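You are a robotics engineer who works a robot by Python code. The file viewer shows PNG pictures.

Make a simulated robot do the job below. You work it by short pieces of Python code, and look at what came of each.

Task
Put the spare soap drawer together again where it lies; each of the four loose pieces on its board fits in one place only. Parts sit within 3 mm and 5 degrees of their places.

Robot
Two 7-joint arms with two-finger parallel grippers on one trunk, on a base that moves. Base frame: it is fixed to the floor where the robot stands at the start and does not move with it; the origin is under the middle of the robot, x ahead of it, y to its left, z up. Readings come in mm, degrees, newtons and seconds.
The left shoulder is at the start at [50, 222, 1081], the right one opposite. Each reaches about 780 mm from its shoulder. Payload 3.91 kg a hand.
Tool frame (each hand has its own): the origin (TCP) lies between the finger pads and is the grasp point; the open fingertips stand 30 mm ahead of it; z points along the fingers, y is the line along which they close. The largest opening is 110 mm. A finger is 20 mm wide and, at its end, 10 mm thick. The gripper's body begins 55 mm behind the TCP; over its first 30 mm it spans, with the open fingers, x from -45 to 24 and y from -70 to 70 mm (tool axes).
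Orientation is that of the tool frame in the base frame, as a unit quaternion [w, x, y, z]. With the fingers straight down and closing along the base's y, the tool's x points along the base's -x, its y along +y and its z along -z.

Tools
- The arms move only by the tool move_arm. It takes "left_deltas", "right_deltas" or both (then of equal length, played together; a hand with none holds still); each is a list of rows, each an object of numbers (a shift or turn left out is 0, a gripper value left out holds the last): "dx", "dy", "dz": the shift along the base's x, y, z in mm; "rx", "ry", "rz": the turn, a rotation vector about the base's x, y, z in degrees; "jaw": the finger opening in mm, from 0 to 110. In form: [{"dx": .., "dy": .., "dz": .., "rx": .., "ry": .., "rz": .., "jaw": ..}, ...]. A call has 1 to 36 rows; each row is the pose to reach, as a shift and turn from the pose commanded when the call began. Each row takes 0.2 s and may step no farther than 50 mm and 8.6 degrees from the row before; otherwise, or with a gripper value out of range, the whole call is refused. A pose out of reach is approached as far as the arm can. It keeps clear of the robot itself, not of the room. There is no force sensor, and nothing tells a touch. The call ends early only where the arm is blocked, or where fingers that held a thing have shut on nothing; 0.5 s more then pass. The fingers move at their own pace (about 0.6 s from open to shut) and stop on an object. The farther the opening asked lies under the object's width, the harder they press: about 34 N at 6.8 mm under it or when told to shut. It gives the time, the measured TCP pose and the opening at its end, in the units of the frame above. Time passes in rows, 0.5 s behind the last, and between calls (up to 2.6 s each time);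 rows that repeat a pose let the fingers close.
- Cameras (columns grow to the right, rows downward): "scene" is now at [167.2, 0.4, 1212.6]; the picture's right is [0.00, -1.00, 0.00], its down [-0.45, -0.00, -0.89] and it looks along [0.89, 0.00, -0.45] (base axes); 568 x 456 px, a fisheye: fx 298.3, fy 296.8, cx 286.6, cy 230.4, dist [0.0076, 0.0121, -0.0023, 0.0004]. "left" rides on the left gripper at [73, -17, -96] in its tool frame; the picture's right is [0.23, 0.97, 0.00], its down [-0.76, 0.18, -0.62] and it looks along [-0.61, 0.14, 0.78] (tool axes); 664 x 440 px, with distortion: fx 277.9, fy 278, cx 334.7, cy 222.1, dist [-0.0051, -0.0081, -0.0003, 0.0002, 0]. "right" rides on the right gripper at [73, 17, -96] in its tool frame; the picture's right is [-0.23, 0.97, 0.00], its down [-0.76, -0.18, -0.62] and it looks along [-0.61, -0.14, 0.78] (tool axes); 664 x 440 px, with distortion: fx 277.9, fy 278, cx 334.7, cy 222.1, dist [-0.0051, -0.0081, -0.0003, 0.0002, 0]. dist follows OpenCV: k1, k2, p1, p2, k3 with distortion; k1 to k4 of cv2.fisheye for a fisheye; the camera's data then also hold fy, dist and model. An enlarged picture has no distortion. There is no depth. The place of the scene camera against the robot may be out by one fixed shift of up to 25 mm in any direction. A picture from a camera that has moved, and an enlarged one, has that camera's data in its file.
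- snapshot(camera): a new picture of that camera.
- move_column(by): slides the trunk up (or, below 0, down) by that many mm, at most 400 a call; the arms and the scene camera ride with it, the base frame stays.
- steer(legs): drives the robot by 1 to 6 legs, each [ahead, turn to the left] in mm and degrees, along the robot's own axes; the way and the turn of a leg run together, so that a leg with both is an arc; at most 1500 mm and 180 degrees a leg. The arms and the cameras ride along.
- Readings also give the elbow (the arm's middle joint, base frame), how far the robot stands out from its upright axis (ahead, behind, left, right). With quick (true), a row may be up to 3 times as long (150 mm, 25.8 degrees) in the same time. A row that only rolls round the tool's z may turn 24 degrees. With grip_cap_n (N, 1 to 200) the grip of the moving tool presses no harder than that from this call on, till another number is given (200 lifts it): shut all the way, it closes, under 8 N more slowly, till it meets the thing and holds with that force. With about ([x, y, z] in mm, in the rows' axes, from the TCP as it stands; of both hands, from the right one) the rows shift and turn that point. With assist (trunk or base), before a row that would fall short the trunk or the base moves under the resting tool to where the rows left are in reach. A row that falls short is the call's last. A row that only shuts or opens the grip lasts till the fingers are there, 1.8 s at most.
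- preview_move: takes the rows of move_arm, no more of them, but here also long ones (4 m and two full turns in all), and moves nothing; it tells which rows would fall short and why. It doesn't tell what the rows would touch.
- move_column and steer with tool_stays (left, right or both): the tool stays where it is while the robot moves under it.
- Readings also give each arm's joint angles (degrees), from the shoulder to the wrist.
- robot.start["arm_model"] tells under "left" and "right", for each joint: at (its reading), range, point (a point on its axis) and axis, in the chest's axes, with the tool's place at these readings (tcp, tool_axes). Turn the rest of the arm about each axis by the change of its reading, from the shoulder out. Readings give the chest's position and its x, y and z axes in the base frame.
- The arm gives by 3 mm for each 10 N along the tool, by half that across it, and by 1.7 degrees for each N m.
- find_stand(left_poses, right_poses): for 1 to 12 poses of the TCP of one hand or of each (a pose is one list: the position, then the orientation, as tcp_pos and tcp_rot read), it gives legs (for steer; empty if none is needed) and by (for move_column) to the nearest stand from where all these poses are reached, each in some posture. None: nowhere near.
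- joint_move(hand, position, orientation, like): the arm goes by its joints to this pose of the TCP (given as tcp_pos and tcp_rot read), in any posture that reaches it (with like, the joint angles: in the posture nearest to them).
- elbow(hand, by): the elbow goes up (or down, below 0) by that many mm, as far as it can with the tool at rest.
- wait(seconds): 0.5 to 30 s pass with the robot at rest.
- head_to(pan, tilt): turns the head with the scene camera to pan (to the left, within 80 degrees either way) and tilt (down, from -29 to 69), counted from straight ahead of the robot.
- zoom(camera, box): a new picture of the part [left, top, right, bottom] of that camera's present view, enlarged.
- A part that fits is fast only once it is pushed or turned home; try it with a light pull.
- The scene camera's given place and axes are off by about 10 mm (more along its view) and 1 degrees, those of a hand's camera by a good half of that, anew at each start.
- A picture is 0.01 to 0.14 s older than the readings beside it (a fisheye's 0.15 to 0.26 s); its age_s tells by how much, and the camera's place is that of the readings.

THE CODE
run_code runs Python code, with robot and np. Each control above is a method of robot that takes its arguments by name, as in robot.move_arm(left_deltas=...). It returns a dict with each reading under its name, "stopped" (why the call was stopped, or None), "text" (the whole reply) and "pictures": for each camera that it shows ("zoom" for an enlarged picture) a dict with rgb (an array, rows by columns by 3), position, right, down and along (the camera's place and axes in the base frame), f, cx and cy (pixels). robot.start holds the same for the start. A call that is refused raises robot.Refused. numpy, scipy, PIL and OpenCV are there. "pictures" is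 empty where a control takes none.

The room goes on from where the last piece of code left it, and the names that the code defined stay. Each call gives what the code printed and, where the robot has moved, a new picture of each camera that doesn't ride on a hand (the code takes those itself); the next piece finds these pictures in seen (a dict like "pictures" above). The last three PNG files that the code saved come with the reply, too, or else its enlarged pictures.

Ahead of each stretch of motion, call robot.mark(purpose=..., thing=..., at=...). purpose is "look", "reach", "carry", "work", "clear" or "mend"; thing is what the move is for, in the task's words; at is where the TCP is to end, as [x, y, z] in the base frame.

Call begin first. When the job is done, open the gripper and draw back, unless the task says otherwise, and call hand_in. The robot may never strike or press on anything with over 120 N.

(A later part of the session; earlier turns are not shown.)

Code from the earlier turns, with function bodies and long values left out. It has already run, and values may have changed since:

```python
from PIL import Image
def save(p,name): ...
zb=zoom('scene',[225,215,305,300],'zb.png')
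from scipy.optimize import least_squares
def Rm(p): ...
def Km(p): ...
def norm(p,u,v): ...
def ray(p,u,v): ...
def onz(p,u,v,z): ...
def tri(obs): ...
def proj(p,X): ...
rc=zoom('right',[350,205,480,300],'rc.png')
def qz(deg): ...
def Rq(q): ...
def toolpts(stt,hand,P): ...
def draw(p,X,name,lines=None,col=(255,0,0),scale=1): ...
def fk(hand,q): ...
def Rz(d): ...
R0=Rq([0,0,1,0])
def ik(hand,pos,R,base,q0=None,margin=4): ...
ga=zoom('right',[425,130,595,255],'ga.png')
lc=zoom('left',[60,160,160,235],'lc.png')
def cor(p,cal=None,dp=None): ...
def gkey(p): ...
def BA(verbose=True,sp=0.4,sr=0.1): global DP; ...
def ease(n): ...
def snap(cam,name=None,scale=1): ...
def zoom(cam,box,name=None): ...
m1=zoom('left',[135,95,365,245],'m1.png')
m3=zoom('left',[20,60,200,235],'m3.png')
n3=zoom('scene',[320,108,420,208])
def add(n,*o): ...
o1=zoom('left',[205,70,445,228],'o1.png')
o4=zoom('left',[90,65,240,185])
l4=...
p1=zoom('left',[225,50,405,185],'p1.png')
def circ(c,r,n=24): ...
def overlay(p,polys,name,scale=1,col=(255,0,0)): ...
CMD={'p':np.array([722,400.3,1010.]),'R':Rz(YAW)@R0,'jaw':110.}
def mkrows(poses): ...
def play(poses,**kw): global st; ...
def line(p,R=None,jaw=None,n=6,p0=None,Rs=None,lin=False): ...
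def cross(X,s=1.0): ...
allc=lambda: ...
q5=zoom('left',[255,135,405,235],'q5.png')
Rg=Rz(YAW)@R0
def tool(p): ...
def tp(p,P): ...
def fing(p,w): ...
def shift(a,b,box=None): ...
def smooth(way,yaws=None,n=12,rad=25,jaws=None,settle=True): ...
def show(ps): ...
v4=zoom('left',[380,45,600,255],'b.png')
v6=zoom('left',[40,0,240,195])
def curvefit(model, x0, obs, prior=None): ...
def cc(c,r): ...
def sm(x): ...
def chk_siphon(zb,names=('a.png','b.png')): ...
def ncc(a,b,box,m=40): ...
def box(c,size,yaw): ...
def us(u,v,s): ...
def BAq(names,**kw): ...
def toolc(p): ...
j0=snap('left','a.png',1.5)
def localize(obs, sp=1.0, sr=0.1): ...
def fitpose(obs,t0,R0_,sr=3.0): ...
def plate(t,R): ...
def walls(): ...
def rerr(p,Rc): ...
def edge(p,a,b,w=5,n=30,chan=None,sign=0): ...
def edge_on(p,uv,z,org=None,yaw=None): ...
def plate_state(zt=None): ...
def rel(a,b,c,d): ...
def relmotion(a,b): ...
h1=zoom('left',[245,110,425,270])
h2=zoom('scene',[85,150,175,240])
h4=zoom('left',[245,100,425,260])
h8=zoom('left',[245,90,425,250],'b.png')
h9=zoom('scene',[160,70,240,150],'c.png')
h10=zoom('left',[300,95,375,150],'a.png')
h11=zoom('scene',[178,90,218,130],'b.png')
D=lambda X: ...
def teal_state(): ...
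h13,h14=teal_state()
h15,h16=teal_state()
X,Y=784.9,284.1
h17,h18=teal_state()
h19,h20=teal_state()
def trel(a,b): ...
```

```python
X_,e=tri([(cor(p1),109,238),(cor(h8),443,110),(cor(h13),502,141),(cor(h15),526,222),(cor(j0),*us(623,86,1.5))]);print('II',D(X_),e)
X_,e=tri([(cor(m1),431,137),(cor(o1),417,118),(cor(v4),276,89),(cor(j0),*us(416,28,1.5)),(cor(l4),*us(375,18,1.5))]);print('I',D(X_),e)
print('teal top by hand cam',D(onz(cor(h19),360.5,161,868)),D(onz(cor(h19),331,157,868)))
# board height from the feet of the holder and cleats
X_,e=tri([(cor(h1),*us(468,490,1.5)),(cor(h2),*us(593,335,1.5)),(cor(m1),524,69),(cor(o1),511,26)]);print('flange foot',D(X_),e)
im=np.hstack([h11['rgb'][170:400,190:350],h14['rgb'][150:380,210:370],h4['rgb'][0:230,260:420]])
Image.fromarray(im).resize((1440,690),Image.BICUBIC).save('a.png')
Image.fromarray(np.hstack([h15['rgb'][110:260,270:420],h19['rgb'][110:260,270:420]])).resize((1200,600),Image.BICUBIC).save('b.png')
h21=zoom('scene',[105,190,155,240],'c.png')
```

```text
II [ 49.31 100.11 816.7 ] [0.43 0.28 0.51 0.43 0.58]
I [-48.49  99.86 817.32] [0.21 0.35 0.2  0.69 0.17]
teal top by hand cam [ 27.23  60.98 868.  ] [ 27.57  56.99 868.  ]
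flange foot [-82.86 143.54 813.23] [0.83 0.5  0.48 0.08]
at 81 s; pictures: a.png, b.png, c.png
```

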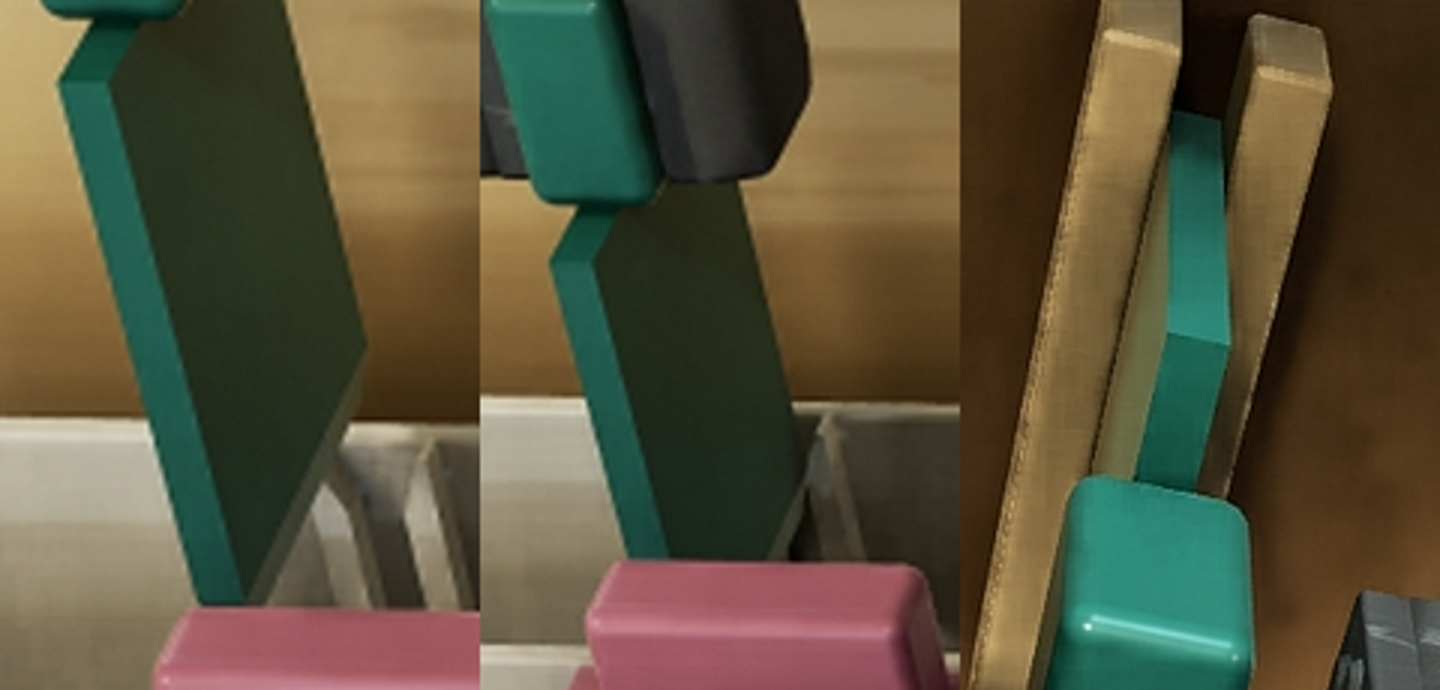

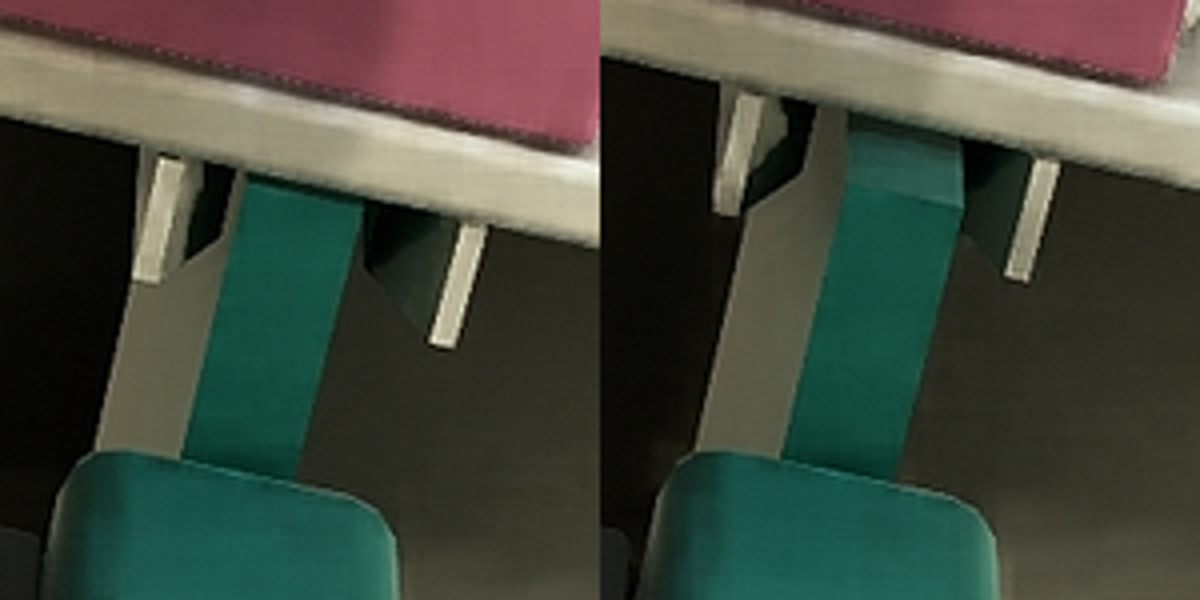

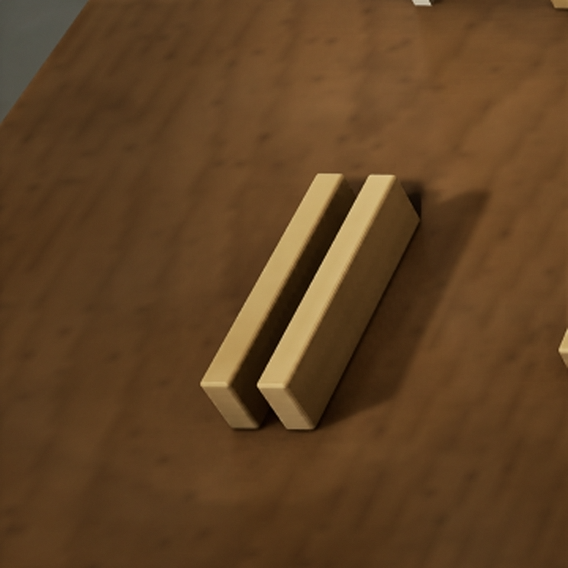

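```python
X,Y=785.1,284.0
robot.mark(purpose='mend',thing='lift the teal divider clear and press it home again',at=[X,Y,884])
r=play([([X,Y,z],Rg,0) for z in (903,909,921,935,944,946.5,946.6)],grip_cap_n=200)
h22=zoom('left',[300,95,375,150],'a.png');print(tool(h22)[0],ncc(h10,h22,[235,60,300,150],25),ncc(h10,h22,[300,340,380,400],10))
```

```text
t 82.6 cmd [785.1 284.  946.6] meas [786.1, 283.6, 946.2] err [ 1.  -0.4 -0.4] rot err [ 0.33  0.14 -0.14] w 10.6 q [92.6, 38.8, -81.6, 44.3, 84.0, -98.6, 24.1] chest [148.4, 0.7, 1081.8]
[786.8  284.87 945.42] [23.65  9.8   0.98] [0.95 0.19 0.99]
at 83 s; pictures: scene, a.png
```

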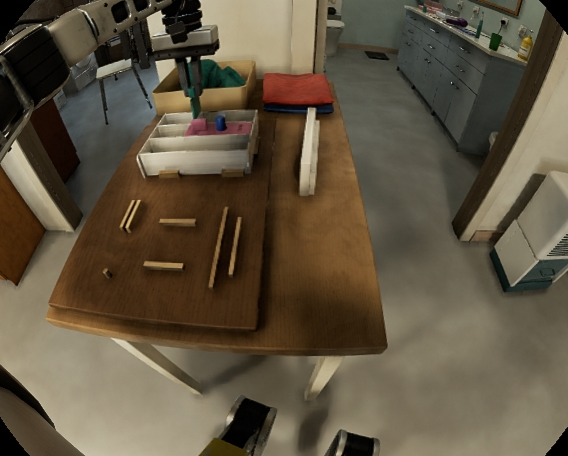

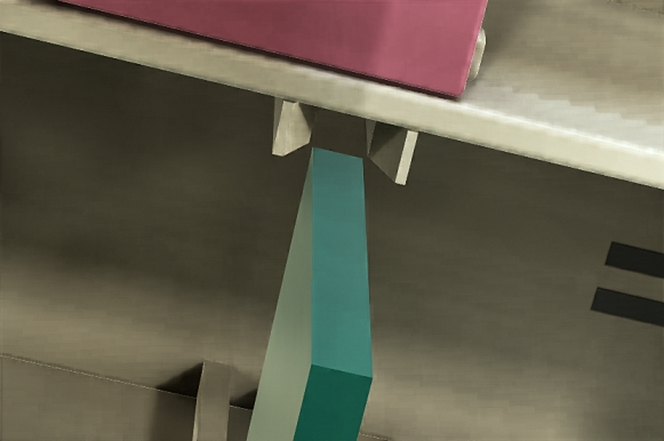

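```python
X,Y=784.8,284.6
robot.mark(purpose='work',thing='press the teal divider home in its slot',at=[X,Y,883.5])
r=play([([X,Y,z],Rg,None) for z in (944,939,931,920,909,901,896,892,888.5,885.5,883.8,883.5)])
h23,h24=teal_state();trel(h15,h23)
robot.mark(purpose='work',thing='light pull on the teal divider to check it holds',at=[X,Y,899.5])
r=play([([X,Y,z],Rg,None) for z in (886.5,889.5,892,893.7,894.7)])
h25,h26=teal_state();trel(h23,h25)
r=play([([X,Y,z],Rg,None) for z in (895.1,895.4,895.6,895.8,895.9)],grip_cap_n=1)
h27,h28=teal_state();trel(h23,h27)
```

```text
t 85.1 cmd [784.8 284.6 883.5] meas [785.0, 284.9, 896.0] err [ 0.2  0.3 12.5] rot err [ 0.02 -0.23 -0.02] w 10.6 q [87.7, 39.9, -83.6, 45.8, 85.3, -92.1, 24.7] chest [146.7, 0.1, 1081.7]
[784.97 284.4  896.03] [-0.06 -0.27  0.02]
mark [ 0.96 -3.05  1.  ] pink corner [ 0.64 -3.49  0.96] pink knob [-0.94  0.    0.92] teal [-0.07  0.06  1.  ]
t 86.2 cmd [784.8 284.6 894.7] meas [784.9, 284.9, 896.2] err [0.1 0.3 1.5] rot err [ 0.01 -0.11 -0.02] w 10.6 q [87.8, 40.1, -83.4, 46.3, 85.2, -92.4, 25.0] chest [148.8, 0.5, 1081.6]
[786.2  285.22 895.65] [-0.1  -0.14 -0.05]
mark [0.34 0.82 0.99] pink corner [-0.77  0.51  0.98] pink knob [-1.1   0.    0.99] teal [-0.   -0.02  1.  ]
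t 87.3 cmd [784.8 284.6 895.9] meas [784.6, 284.1, 896.2] err [-0.2 -0.5  0.3] rot err [ 0.12 -0.11 -0.02] w 11.7 q [87.8, 40.3, -83.4, 46.8, 85.1, -92.5, 25.2] chest [148.9, 0.5, 1081.8]
[786.2  283.32 896.71] [ 0.07 -0.15 -0.12]
mark [-2.05  4.02  0.98] pink corner [-0.85  4.81  0.98] pink knob [-0.9   6.37  0.99] teal [-0.06  0.05  1.  ]
at 87 s; pictures: scene, a.png, b.png
```

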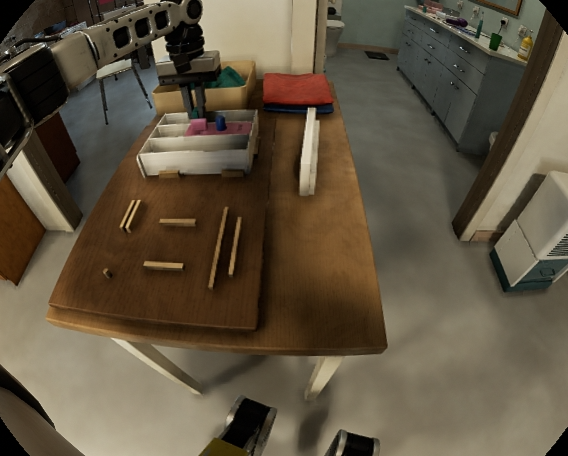

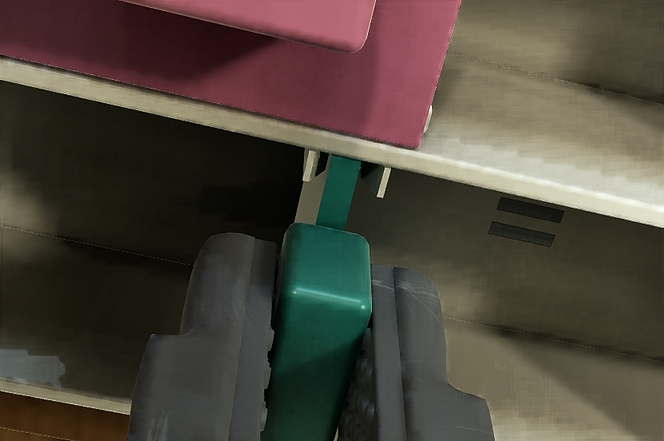

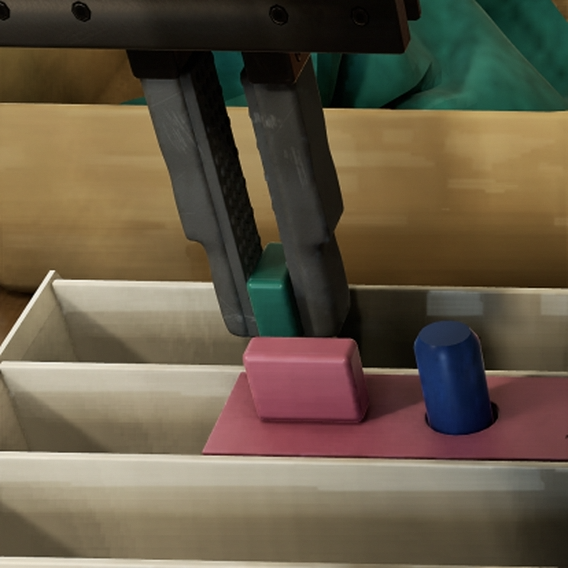

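```python
f1=zoom('scene',[260,100,360,200],'a.png');save(o4,'b.png');save(v6,'c.png')
```

```text
at 87 s; pictures: a.png, b.png, c.png
```

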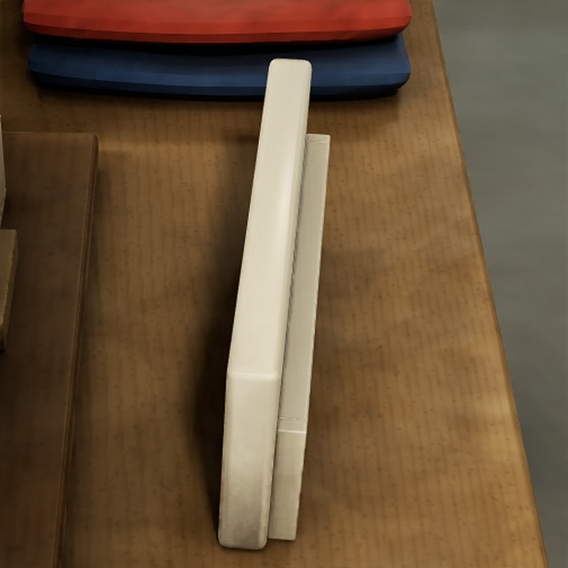

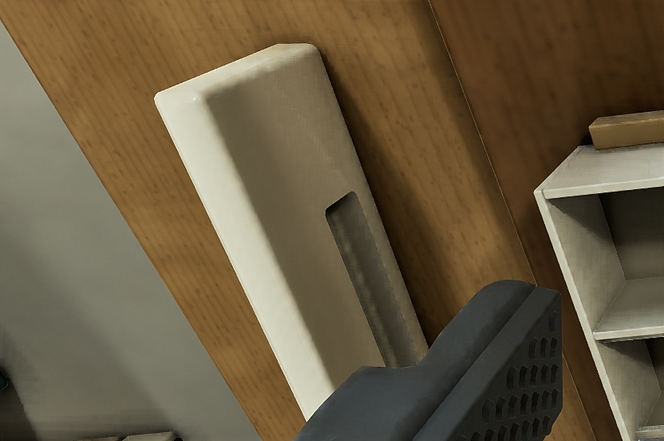

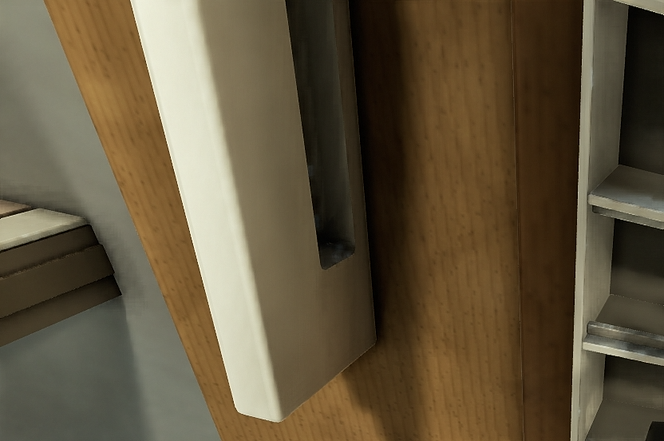

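```python
FO=[((-1,-1,0),[(f1,281,375),(o4,153,95),(m3,122,70),(lc,154,220),(n3,249,380),(zb,299,327)]),
((-1,1,0),[(f1,227,374),(n3,197,372),(zb,245,326)]),
((1,-1,0),[(f1,312,60),(v6,236,413),(m3,285,409),(n3,303,75),(zb,297,50)]),
((1,1,0),[(f1,270,58),(v6,279,423),(m3,309,413),(n3,262,69),(zb,256,50)]),
((-1,1,-1),[(f1,218,547),(o4,313,42),(m3,268,41),(n3,157,538),(zb,251,514)]),
((-1,-1,-1),[(f1,266,550)]),((1,1,-1),[(v6,376,345),(m3,375,350)])]
def fp(x,s): return x[:3]+Rz(x[3])@(np.array(s)*[x[4]/2,x[5]/2,x[6]])
s=least_squares(lambda x:np.ravel([proj(cor(p),fp(x,sg))[0]-[u,v] for sg,o in FO for p,u,v in o]),[750,65,870,5,180,14,70]);xf=s.x;print(xf,s.fun.round(1))
Pf=lambda X:Rz(-xf[3])@(np.array(X)-xf[:3])
for n,o in {'ch near top outer':[(f1,307,431),(rc,161,184),(zb,330,382),(lc,195,182),(n3,264,435)],'ch near bottom outer':[(f1,296,540),(rc,145,95),(zb,332,499),(lc,311,92),(n3,233,538)]}.items():
    X_,e=tri([(cor(p),u,v) for p,u,v in o]);print(n,Pf(X_),e)
for n,o in {'flange near top chamfer start outer':[(h2,*us(518,190,1.5)),(o1,528,52),(m1,517,104),(ga,610,264)],'flange near foot outer':[(h2,*us(593,335,1.5)),(h1,*us(468,490,1.5)),(o1,511,26),(ga,536,199)],'flange near foot inner':[(h2,*us(608,335,1.5)),(h1,*us(453,489,1.5)),(o1,503,27),(ga,527,202)]}.items():
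    X_,e=tri([(cor(p),u,v) for p,u,v in o]);print(n,D(X_),e)
print('flange outer edge');edge_on(p1,edge(p1,(243,120),(210,400),w=4),863.3)
print('flange in h8');edge_on(h8,edge(h8,(660,118),(572,290),w=5),863.3)
print('flange in v4');edge_on(v4,edge(v4,(505,65),(262,412),w=4),863.3)
print('far tip',D(onz(cor(h8),566,301,863.3)),D(onz(cor(p1),207,415,863.3)),D(onz(cor(h9),95,313,863.3)))
Image.fromarray(np.hstack([v4['rgb'][0:120,430:550],h8['rgb'][220:340,500:620],h2['rgb'][60:180,310:430],q5['rgb'][0:120,0:120]])).resize((1440,360),Image.BICUBIC).save('a.png')
```

```text
[753.43  55.03 869.85   3.79 192.79  15.08  69.9 ] [-2.2  1.  -1.1 -1.1 -2.1  0.  -2.7 -5.3 -1.  -1.1 -1.7 -0.8  0.6 -2.   0.9 -2.3  1.7  1.5 -0.6  1.  -0.2  0.3  0.2 -0.2 -0.2  0.4  0.5 -0.4  1.3
  0.5  2.3  1.5  2.4 -1.   1.1  0.6  2.6  0.3  0.2 -1.1  5.4  1.1  0.2  1.8  0.1 -3.1  3.3 -0.8 -2.1 -0.2  1.  -0.7  1.2 -1.7]
ch near top outer [-86.87 -17.61 -25.98] [0.85 3.04 1.2  0.68 0.96]
ch near bottom outer [-88.24 -17.51 -71.52] [0.41 0.18 0.5  0.61 0.24]
flange near top chamfer start outer [-82.93 143.27 860.48] [2.18 0.28 0.9  3.13]
flange near foot outer [-83.27 143.17 814.17] [0.06 0.94 0.33 0.7 ]
flange near foot inner [-83.1  139.49 814.26] [0.19 0.76 0.43 0.69]
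flange outer edge
along u range -7.9 75.1 pos [142.6  142.65] yaw 0.03 sd 0.026 29
flange in h8
along u range 23.4 76.5 pos [143.07 143.14] yaw 0.09 sd 0.024 30
flange in v4
along u range -76.1 73.4 pos [143.28 143.09] yaw -0.07 sd 0.032 30
far tip [ 80.59 143.   863.3 ] [ 80.66 142.83 863.3 ] [ 80.13 142.08 863.3 ]
at 87 s; pictures: a.png
```

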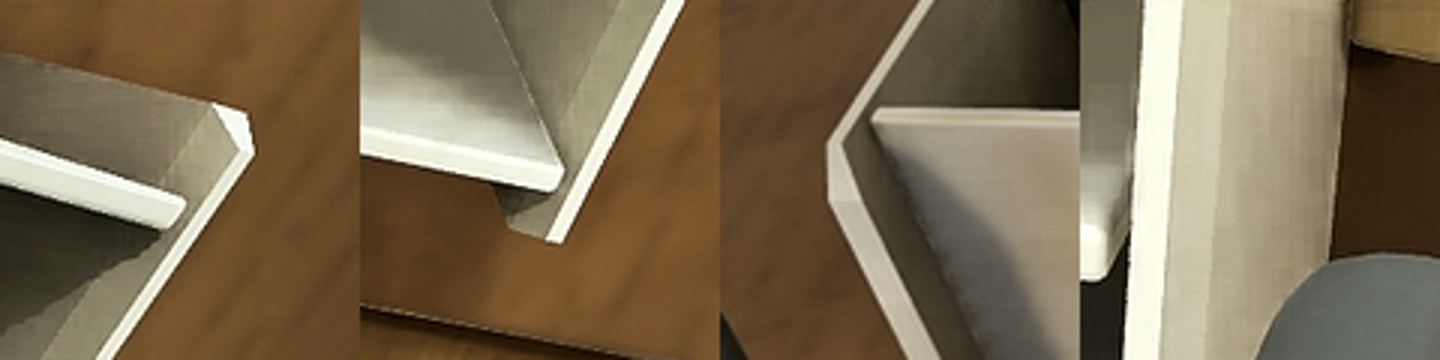

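```python
robot.mark(purpose='clear',thing='teal divider',at=[X,Y,896])
r=play([([X,Y,895.9],Rg,30)],grip_cap_n=200)
Rf=Rz(3.8)@R0
robot.mark(purpose='reach',thing='white front panel',at=[753.4,55,880])
ps=smooth([[X,Y,950],[755,65,950],[753.4,55,925]],yaws=(Rf,0.25,0.9),n=14,rad=22,jaws=(44,0.3));show(ps)
print(robot.preview_move(left_deltas=mkrows(ps))['text'])
r=play(ps)
f2=snap('left','a.png',1.5);f3=zoom('scene',[255,80,365,200]);f4=zoom('left',[200,0,480,270])
fbx=box(xf[:3]-[0,0,xf[6]/2],xf[4:7],xf[3])
overlay(f4,fbx,'b.png',scale=1.5);overlay(f3,fbx+fing(f2,44),'c.png',scale=1.4);print(tool(f2)[0])
```

```text
t 87.9 cmd [784.8 284.6 895.9] meas [784.3, 283.7, 896.1] err [-0.5 -0.9  0.2] rot err [ 0.12 -0.11 -0.02] w 30.1 q [87.6, 40.4, -83.4, 47.0, 85.1, -92.4, 25.3] chest [149.0, 0.6, 1081.7]
[784.8 284.6 900.3] 4.4 0.0 None
[784.8 284.6 907.4] 7.1 0.0 None
[784.8 284.6 920. ] 12.6 0.0 None
[784.4 281.5 939.4] 19.6 0.2 None
[781.1 257.1 949.8] 26.7 0.4 44
[776.5 223.1 950. ] 34.3 0.5 44
[771.3 185.1 950. ] 38.3 0.7 44
[766.1 146.6 950. ] 38.9 0.8 44
[761.3 111.2 950. ] 35.8 0.8 44
[757.3  81.9 949.8] 29.5 0.7 44
[754.6  62.9 942.2] 20.7 0.6 44
[753.8  57.4 930.9] 12.6 0.4 44
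[753.5  55.4 925.9] 5.4 0.2 44
[753.4  55.  925. ] 1.0 0.0 44
every row is in reach
t 91.0 cmd [753.4  55.  925. ] meas [754.2, 53.2, 925.6] err [ 0.8 -1.8  0.6] rot err [0.23 0.01 0.21] w 44.0 q [90.9, 18.6, -83.4, 52.4, 86.3, -96.1, 47.5] chest [148.8, 0.0, 1080.5]
[755.65  54.76 924.51]
at 91 s; pictures: scene, a.png, b.png, c.png
```

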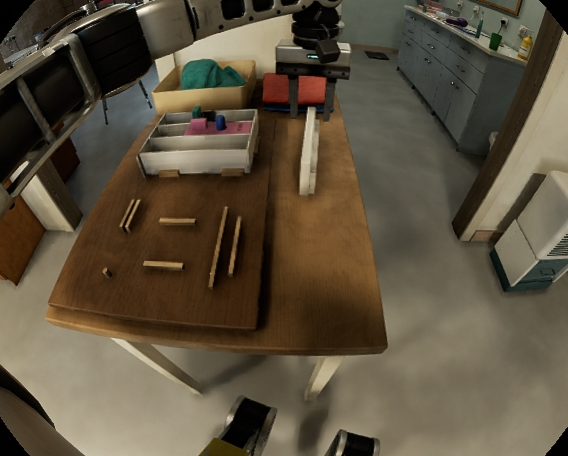

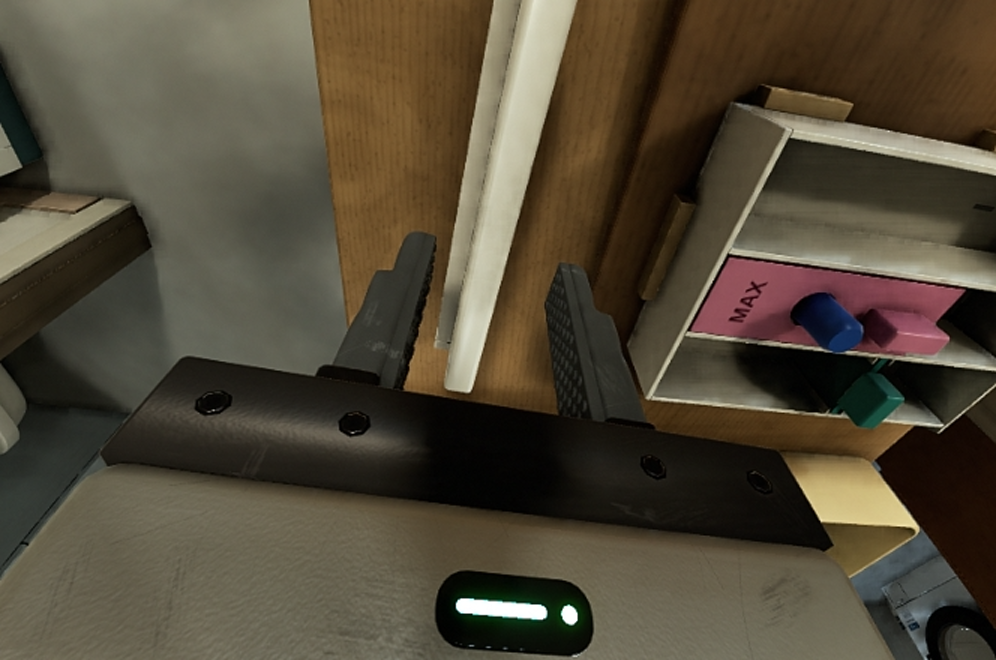

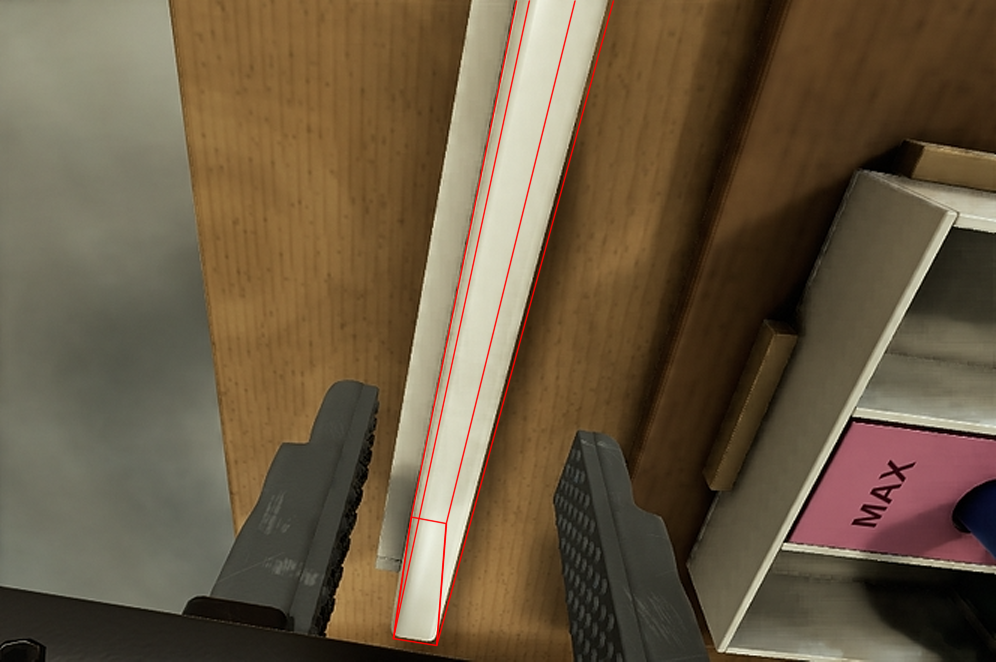

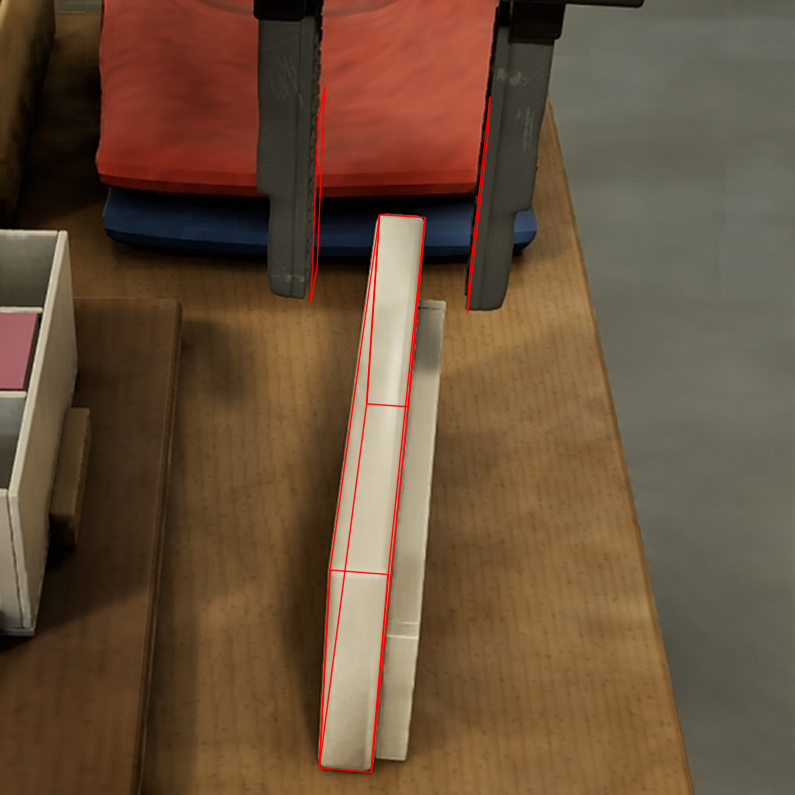

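```python
f5=zoom('left',[265,205,345,270]);f6=zoom('left',[400,50,664,300])
r=play([([753,55.2,z],Rf,32) for z in (920,908,894,885,881.6,881)])
f7=zoom('left',[230,0,450,275]);f8=zoom('scene',[255,80,365,200])
overlay(f7,fbx,'b.png',scale=1.3);overlay(f8,fbx+fing(f7,32),'c.png',scale=1.3);print(tool(f7)[0]);save(f5,'a.png')
```

```text
t 92.5 cmd [753.   55.2 881. ] meas [752.8, 56.2, 880.4] err [-0.2  1.  -0.6] rot err [ 0.23  0.01 -0.13] w 31.9 q [87.4, 19.7, -86.5, 54.1, 86.4, -90.9, 47.9] chest [148.8, 0.4, 1079.1]
[752.58  56.42 879.62]
at 93 s; pictures: scene, b.png, c.png, a.png
```

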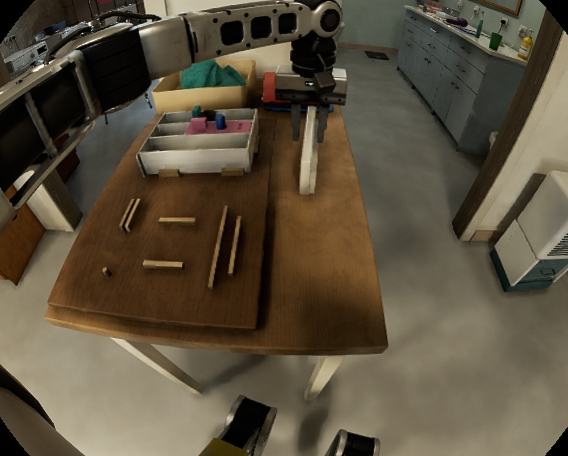

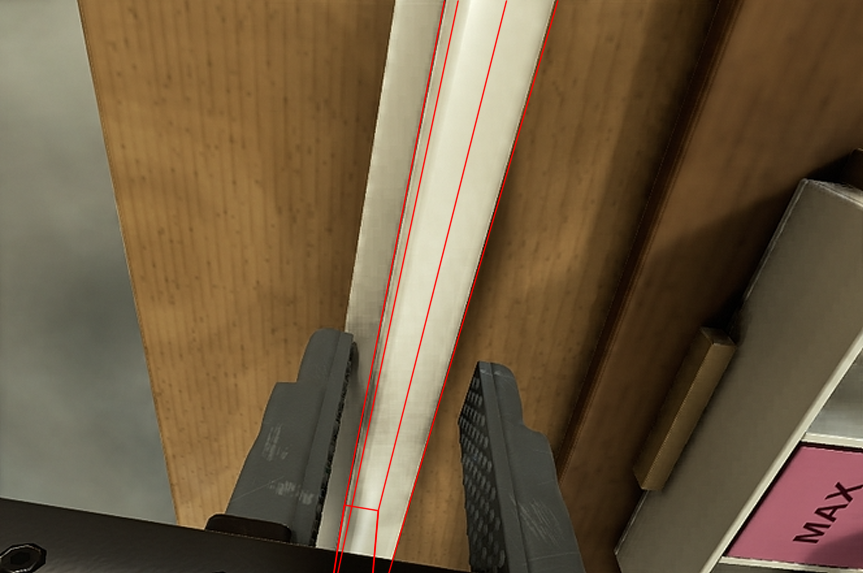

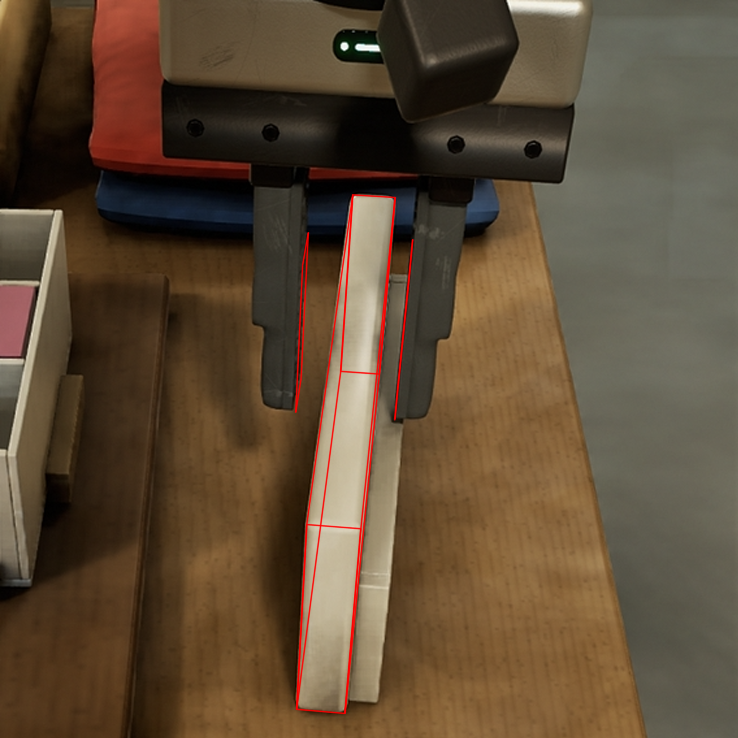

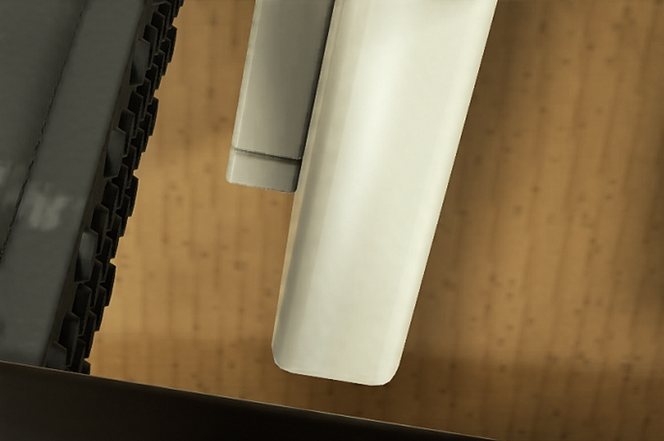

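```python
r=play([([753,55.2,881],Rf,0)])
f9=zoom('left',[230,0,450,275]);f10=zoom('scene',[270,130,345,205]);assert 12<r['left_width']<18
robot.mark(purpose='carry',thing='white front panel onto the flange of the soap drawer',at=[721.9,368,903])
ps=smooth([[753,55.2,993],[723,361,990],[721.9,368,956]],yaws=(Rg,0.2,0.88),n=18,rad=28);show(ps)
print(robot.preview_move(left_deltas=mkrows(ps))['text'])
r=play(ps)
g0=snap('left','a.png',1.5);g1=zoom('scene',[95,65,195,185],'b.png');g2=zoom('left',[230,0,450,275]);print(tool(g0)[0],rerr(g0,Rg))
Image.fromarray(np.hstack([f9['rgb'],g2['rgb']])).save('c.png')
```

```text
t 93.1 cmd [753.   55.2 881. ] meas [752.9, 56.3, 880.4] err [-0.1  1.1 -0.6] rot err [ 0.11  0.   -0.13] w 15.2 q [87.4, 19.7, -86.4, 54.1, 86.4, -90.9, 47.9] chest [148.9, 0.4, 1079.1]
[753.   55.2 886. ] 5.0 0.0 None
[753.   55.2 892.7] 6.8 0.0 None
[753.   55.2 903.5] 10.8 0.0 None
[753.   55.2 920.1] 16.6 0.1 None
[753.   55.2 943.5] 23.4 0.3 None
[752.9  56.5 973.9] 30.4 0.3 None
[750.   86.1 992.1] 34.8 0.4 None
[745.9 128.  992.3] 42.1 0.5 None
[741.4 173.  991.8] 45.2 0.6 None
[737.  218.5 991.4] 45.7 0.6 None
[732.7 261.9 991. ] 43.6 0.6 None
[728.9 300.8 990.6] 39.1 0.5 None
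[725.7 333.2 990.3] 32.6 0.5 None
[723.3 356.9 984.5] 24.6 0.4 None
[722.4 365.1 970.2] 16.4 0.3 None
[722.1 367.  960.7] 9.7 0.2 None
[721.9 367.8 956.7] 4.1 0.0 None
[721.9 368.  956. ] 0.8 0.0 None
every row is in reach
t 97.0 cmd [721.9 368.  956. ] meas [722.5, 367.8, 955.6] err [ 0.6 -0.2 -0.4] rot err [ 0.11  0.12 -0.25] w 15.2 q [92.8, 59.4, -81.4, 65.3, 86.5, -100.8, 24.5] chest [149.2, 0.1, 1081.5]
[722.27 369.57 955.13] [ 0.17 -0.06 -0.19]
at 97 s; pictures: scene, a.png, b.png, c.png
```

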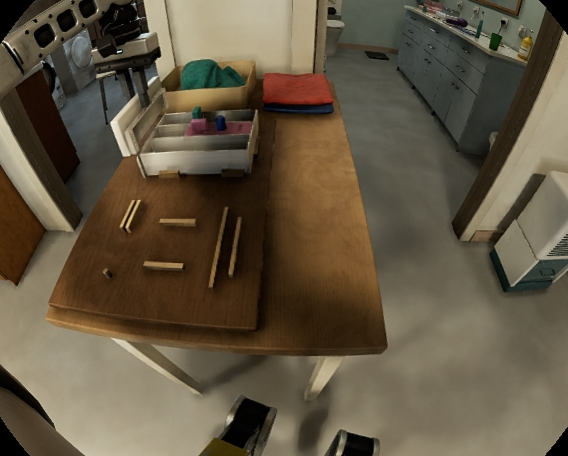

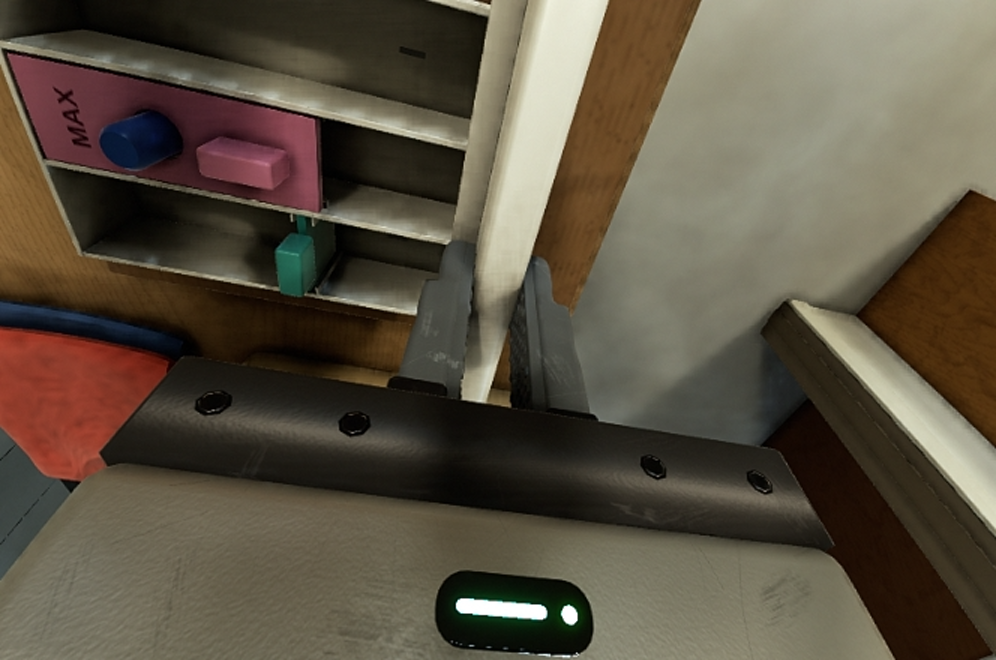

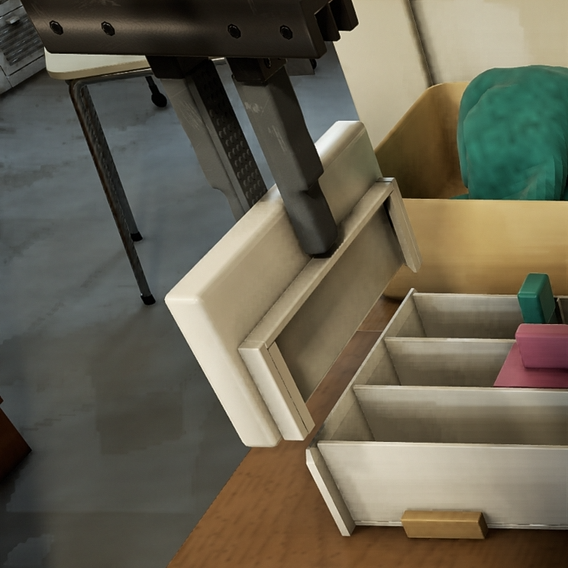

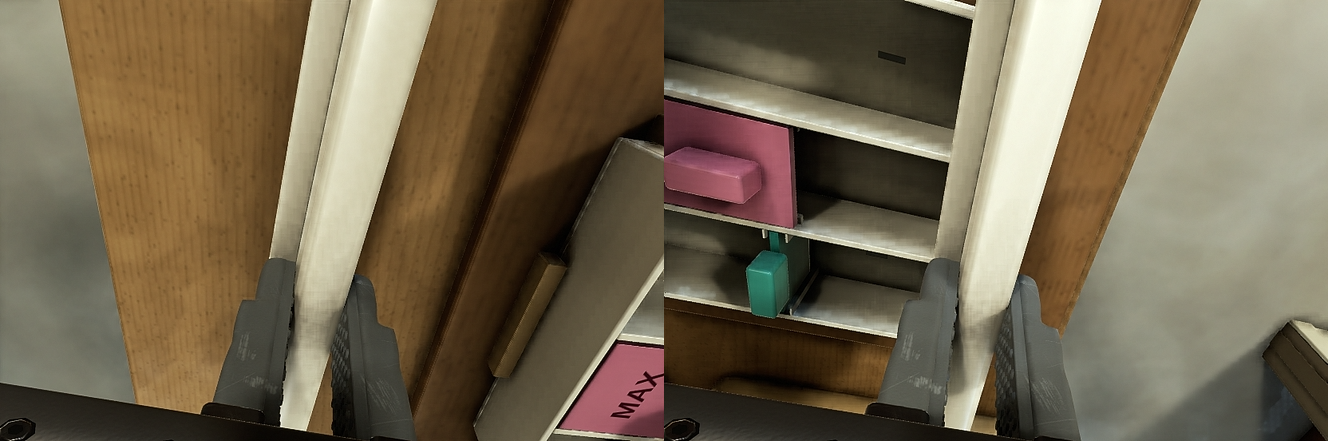

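```python
g3=zoom('scene',[108,112,168,172]);g4=zoom('scene',[138,82,188,132])
Image.fromarray(g3['rgb']).resize((1136,1136),Image.BICUBIC).save('a.png');Image.fromarray(g4['rgb']).resize((1136,1136),Image.BICUBIC).save('b.png')
g5=zoom('left',[0,10,260,215],'c.png')
```

```text
at 97 s; pictures: a.png, b.png, c.png
```

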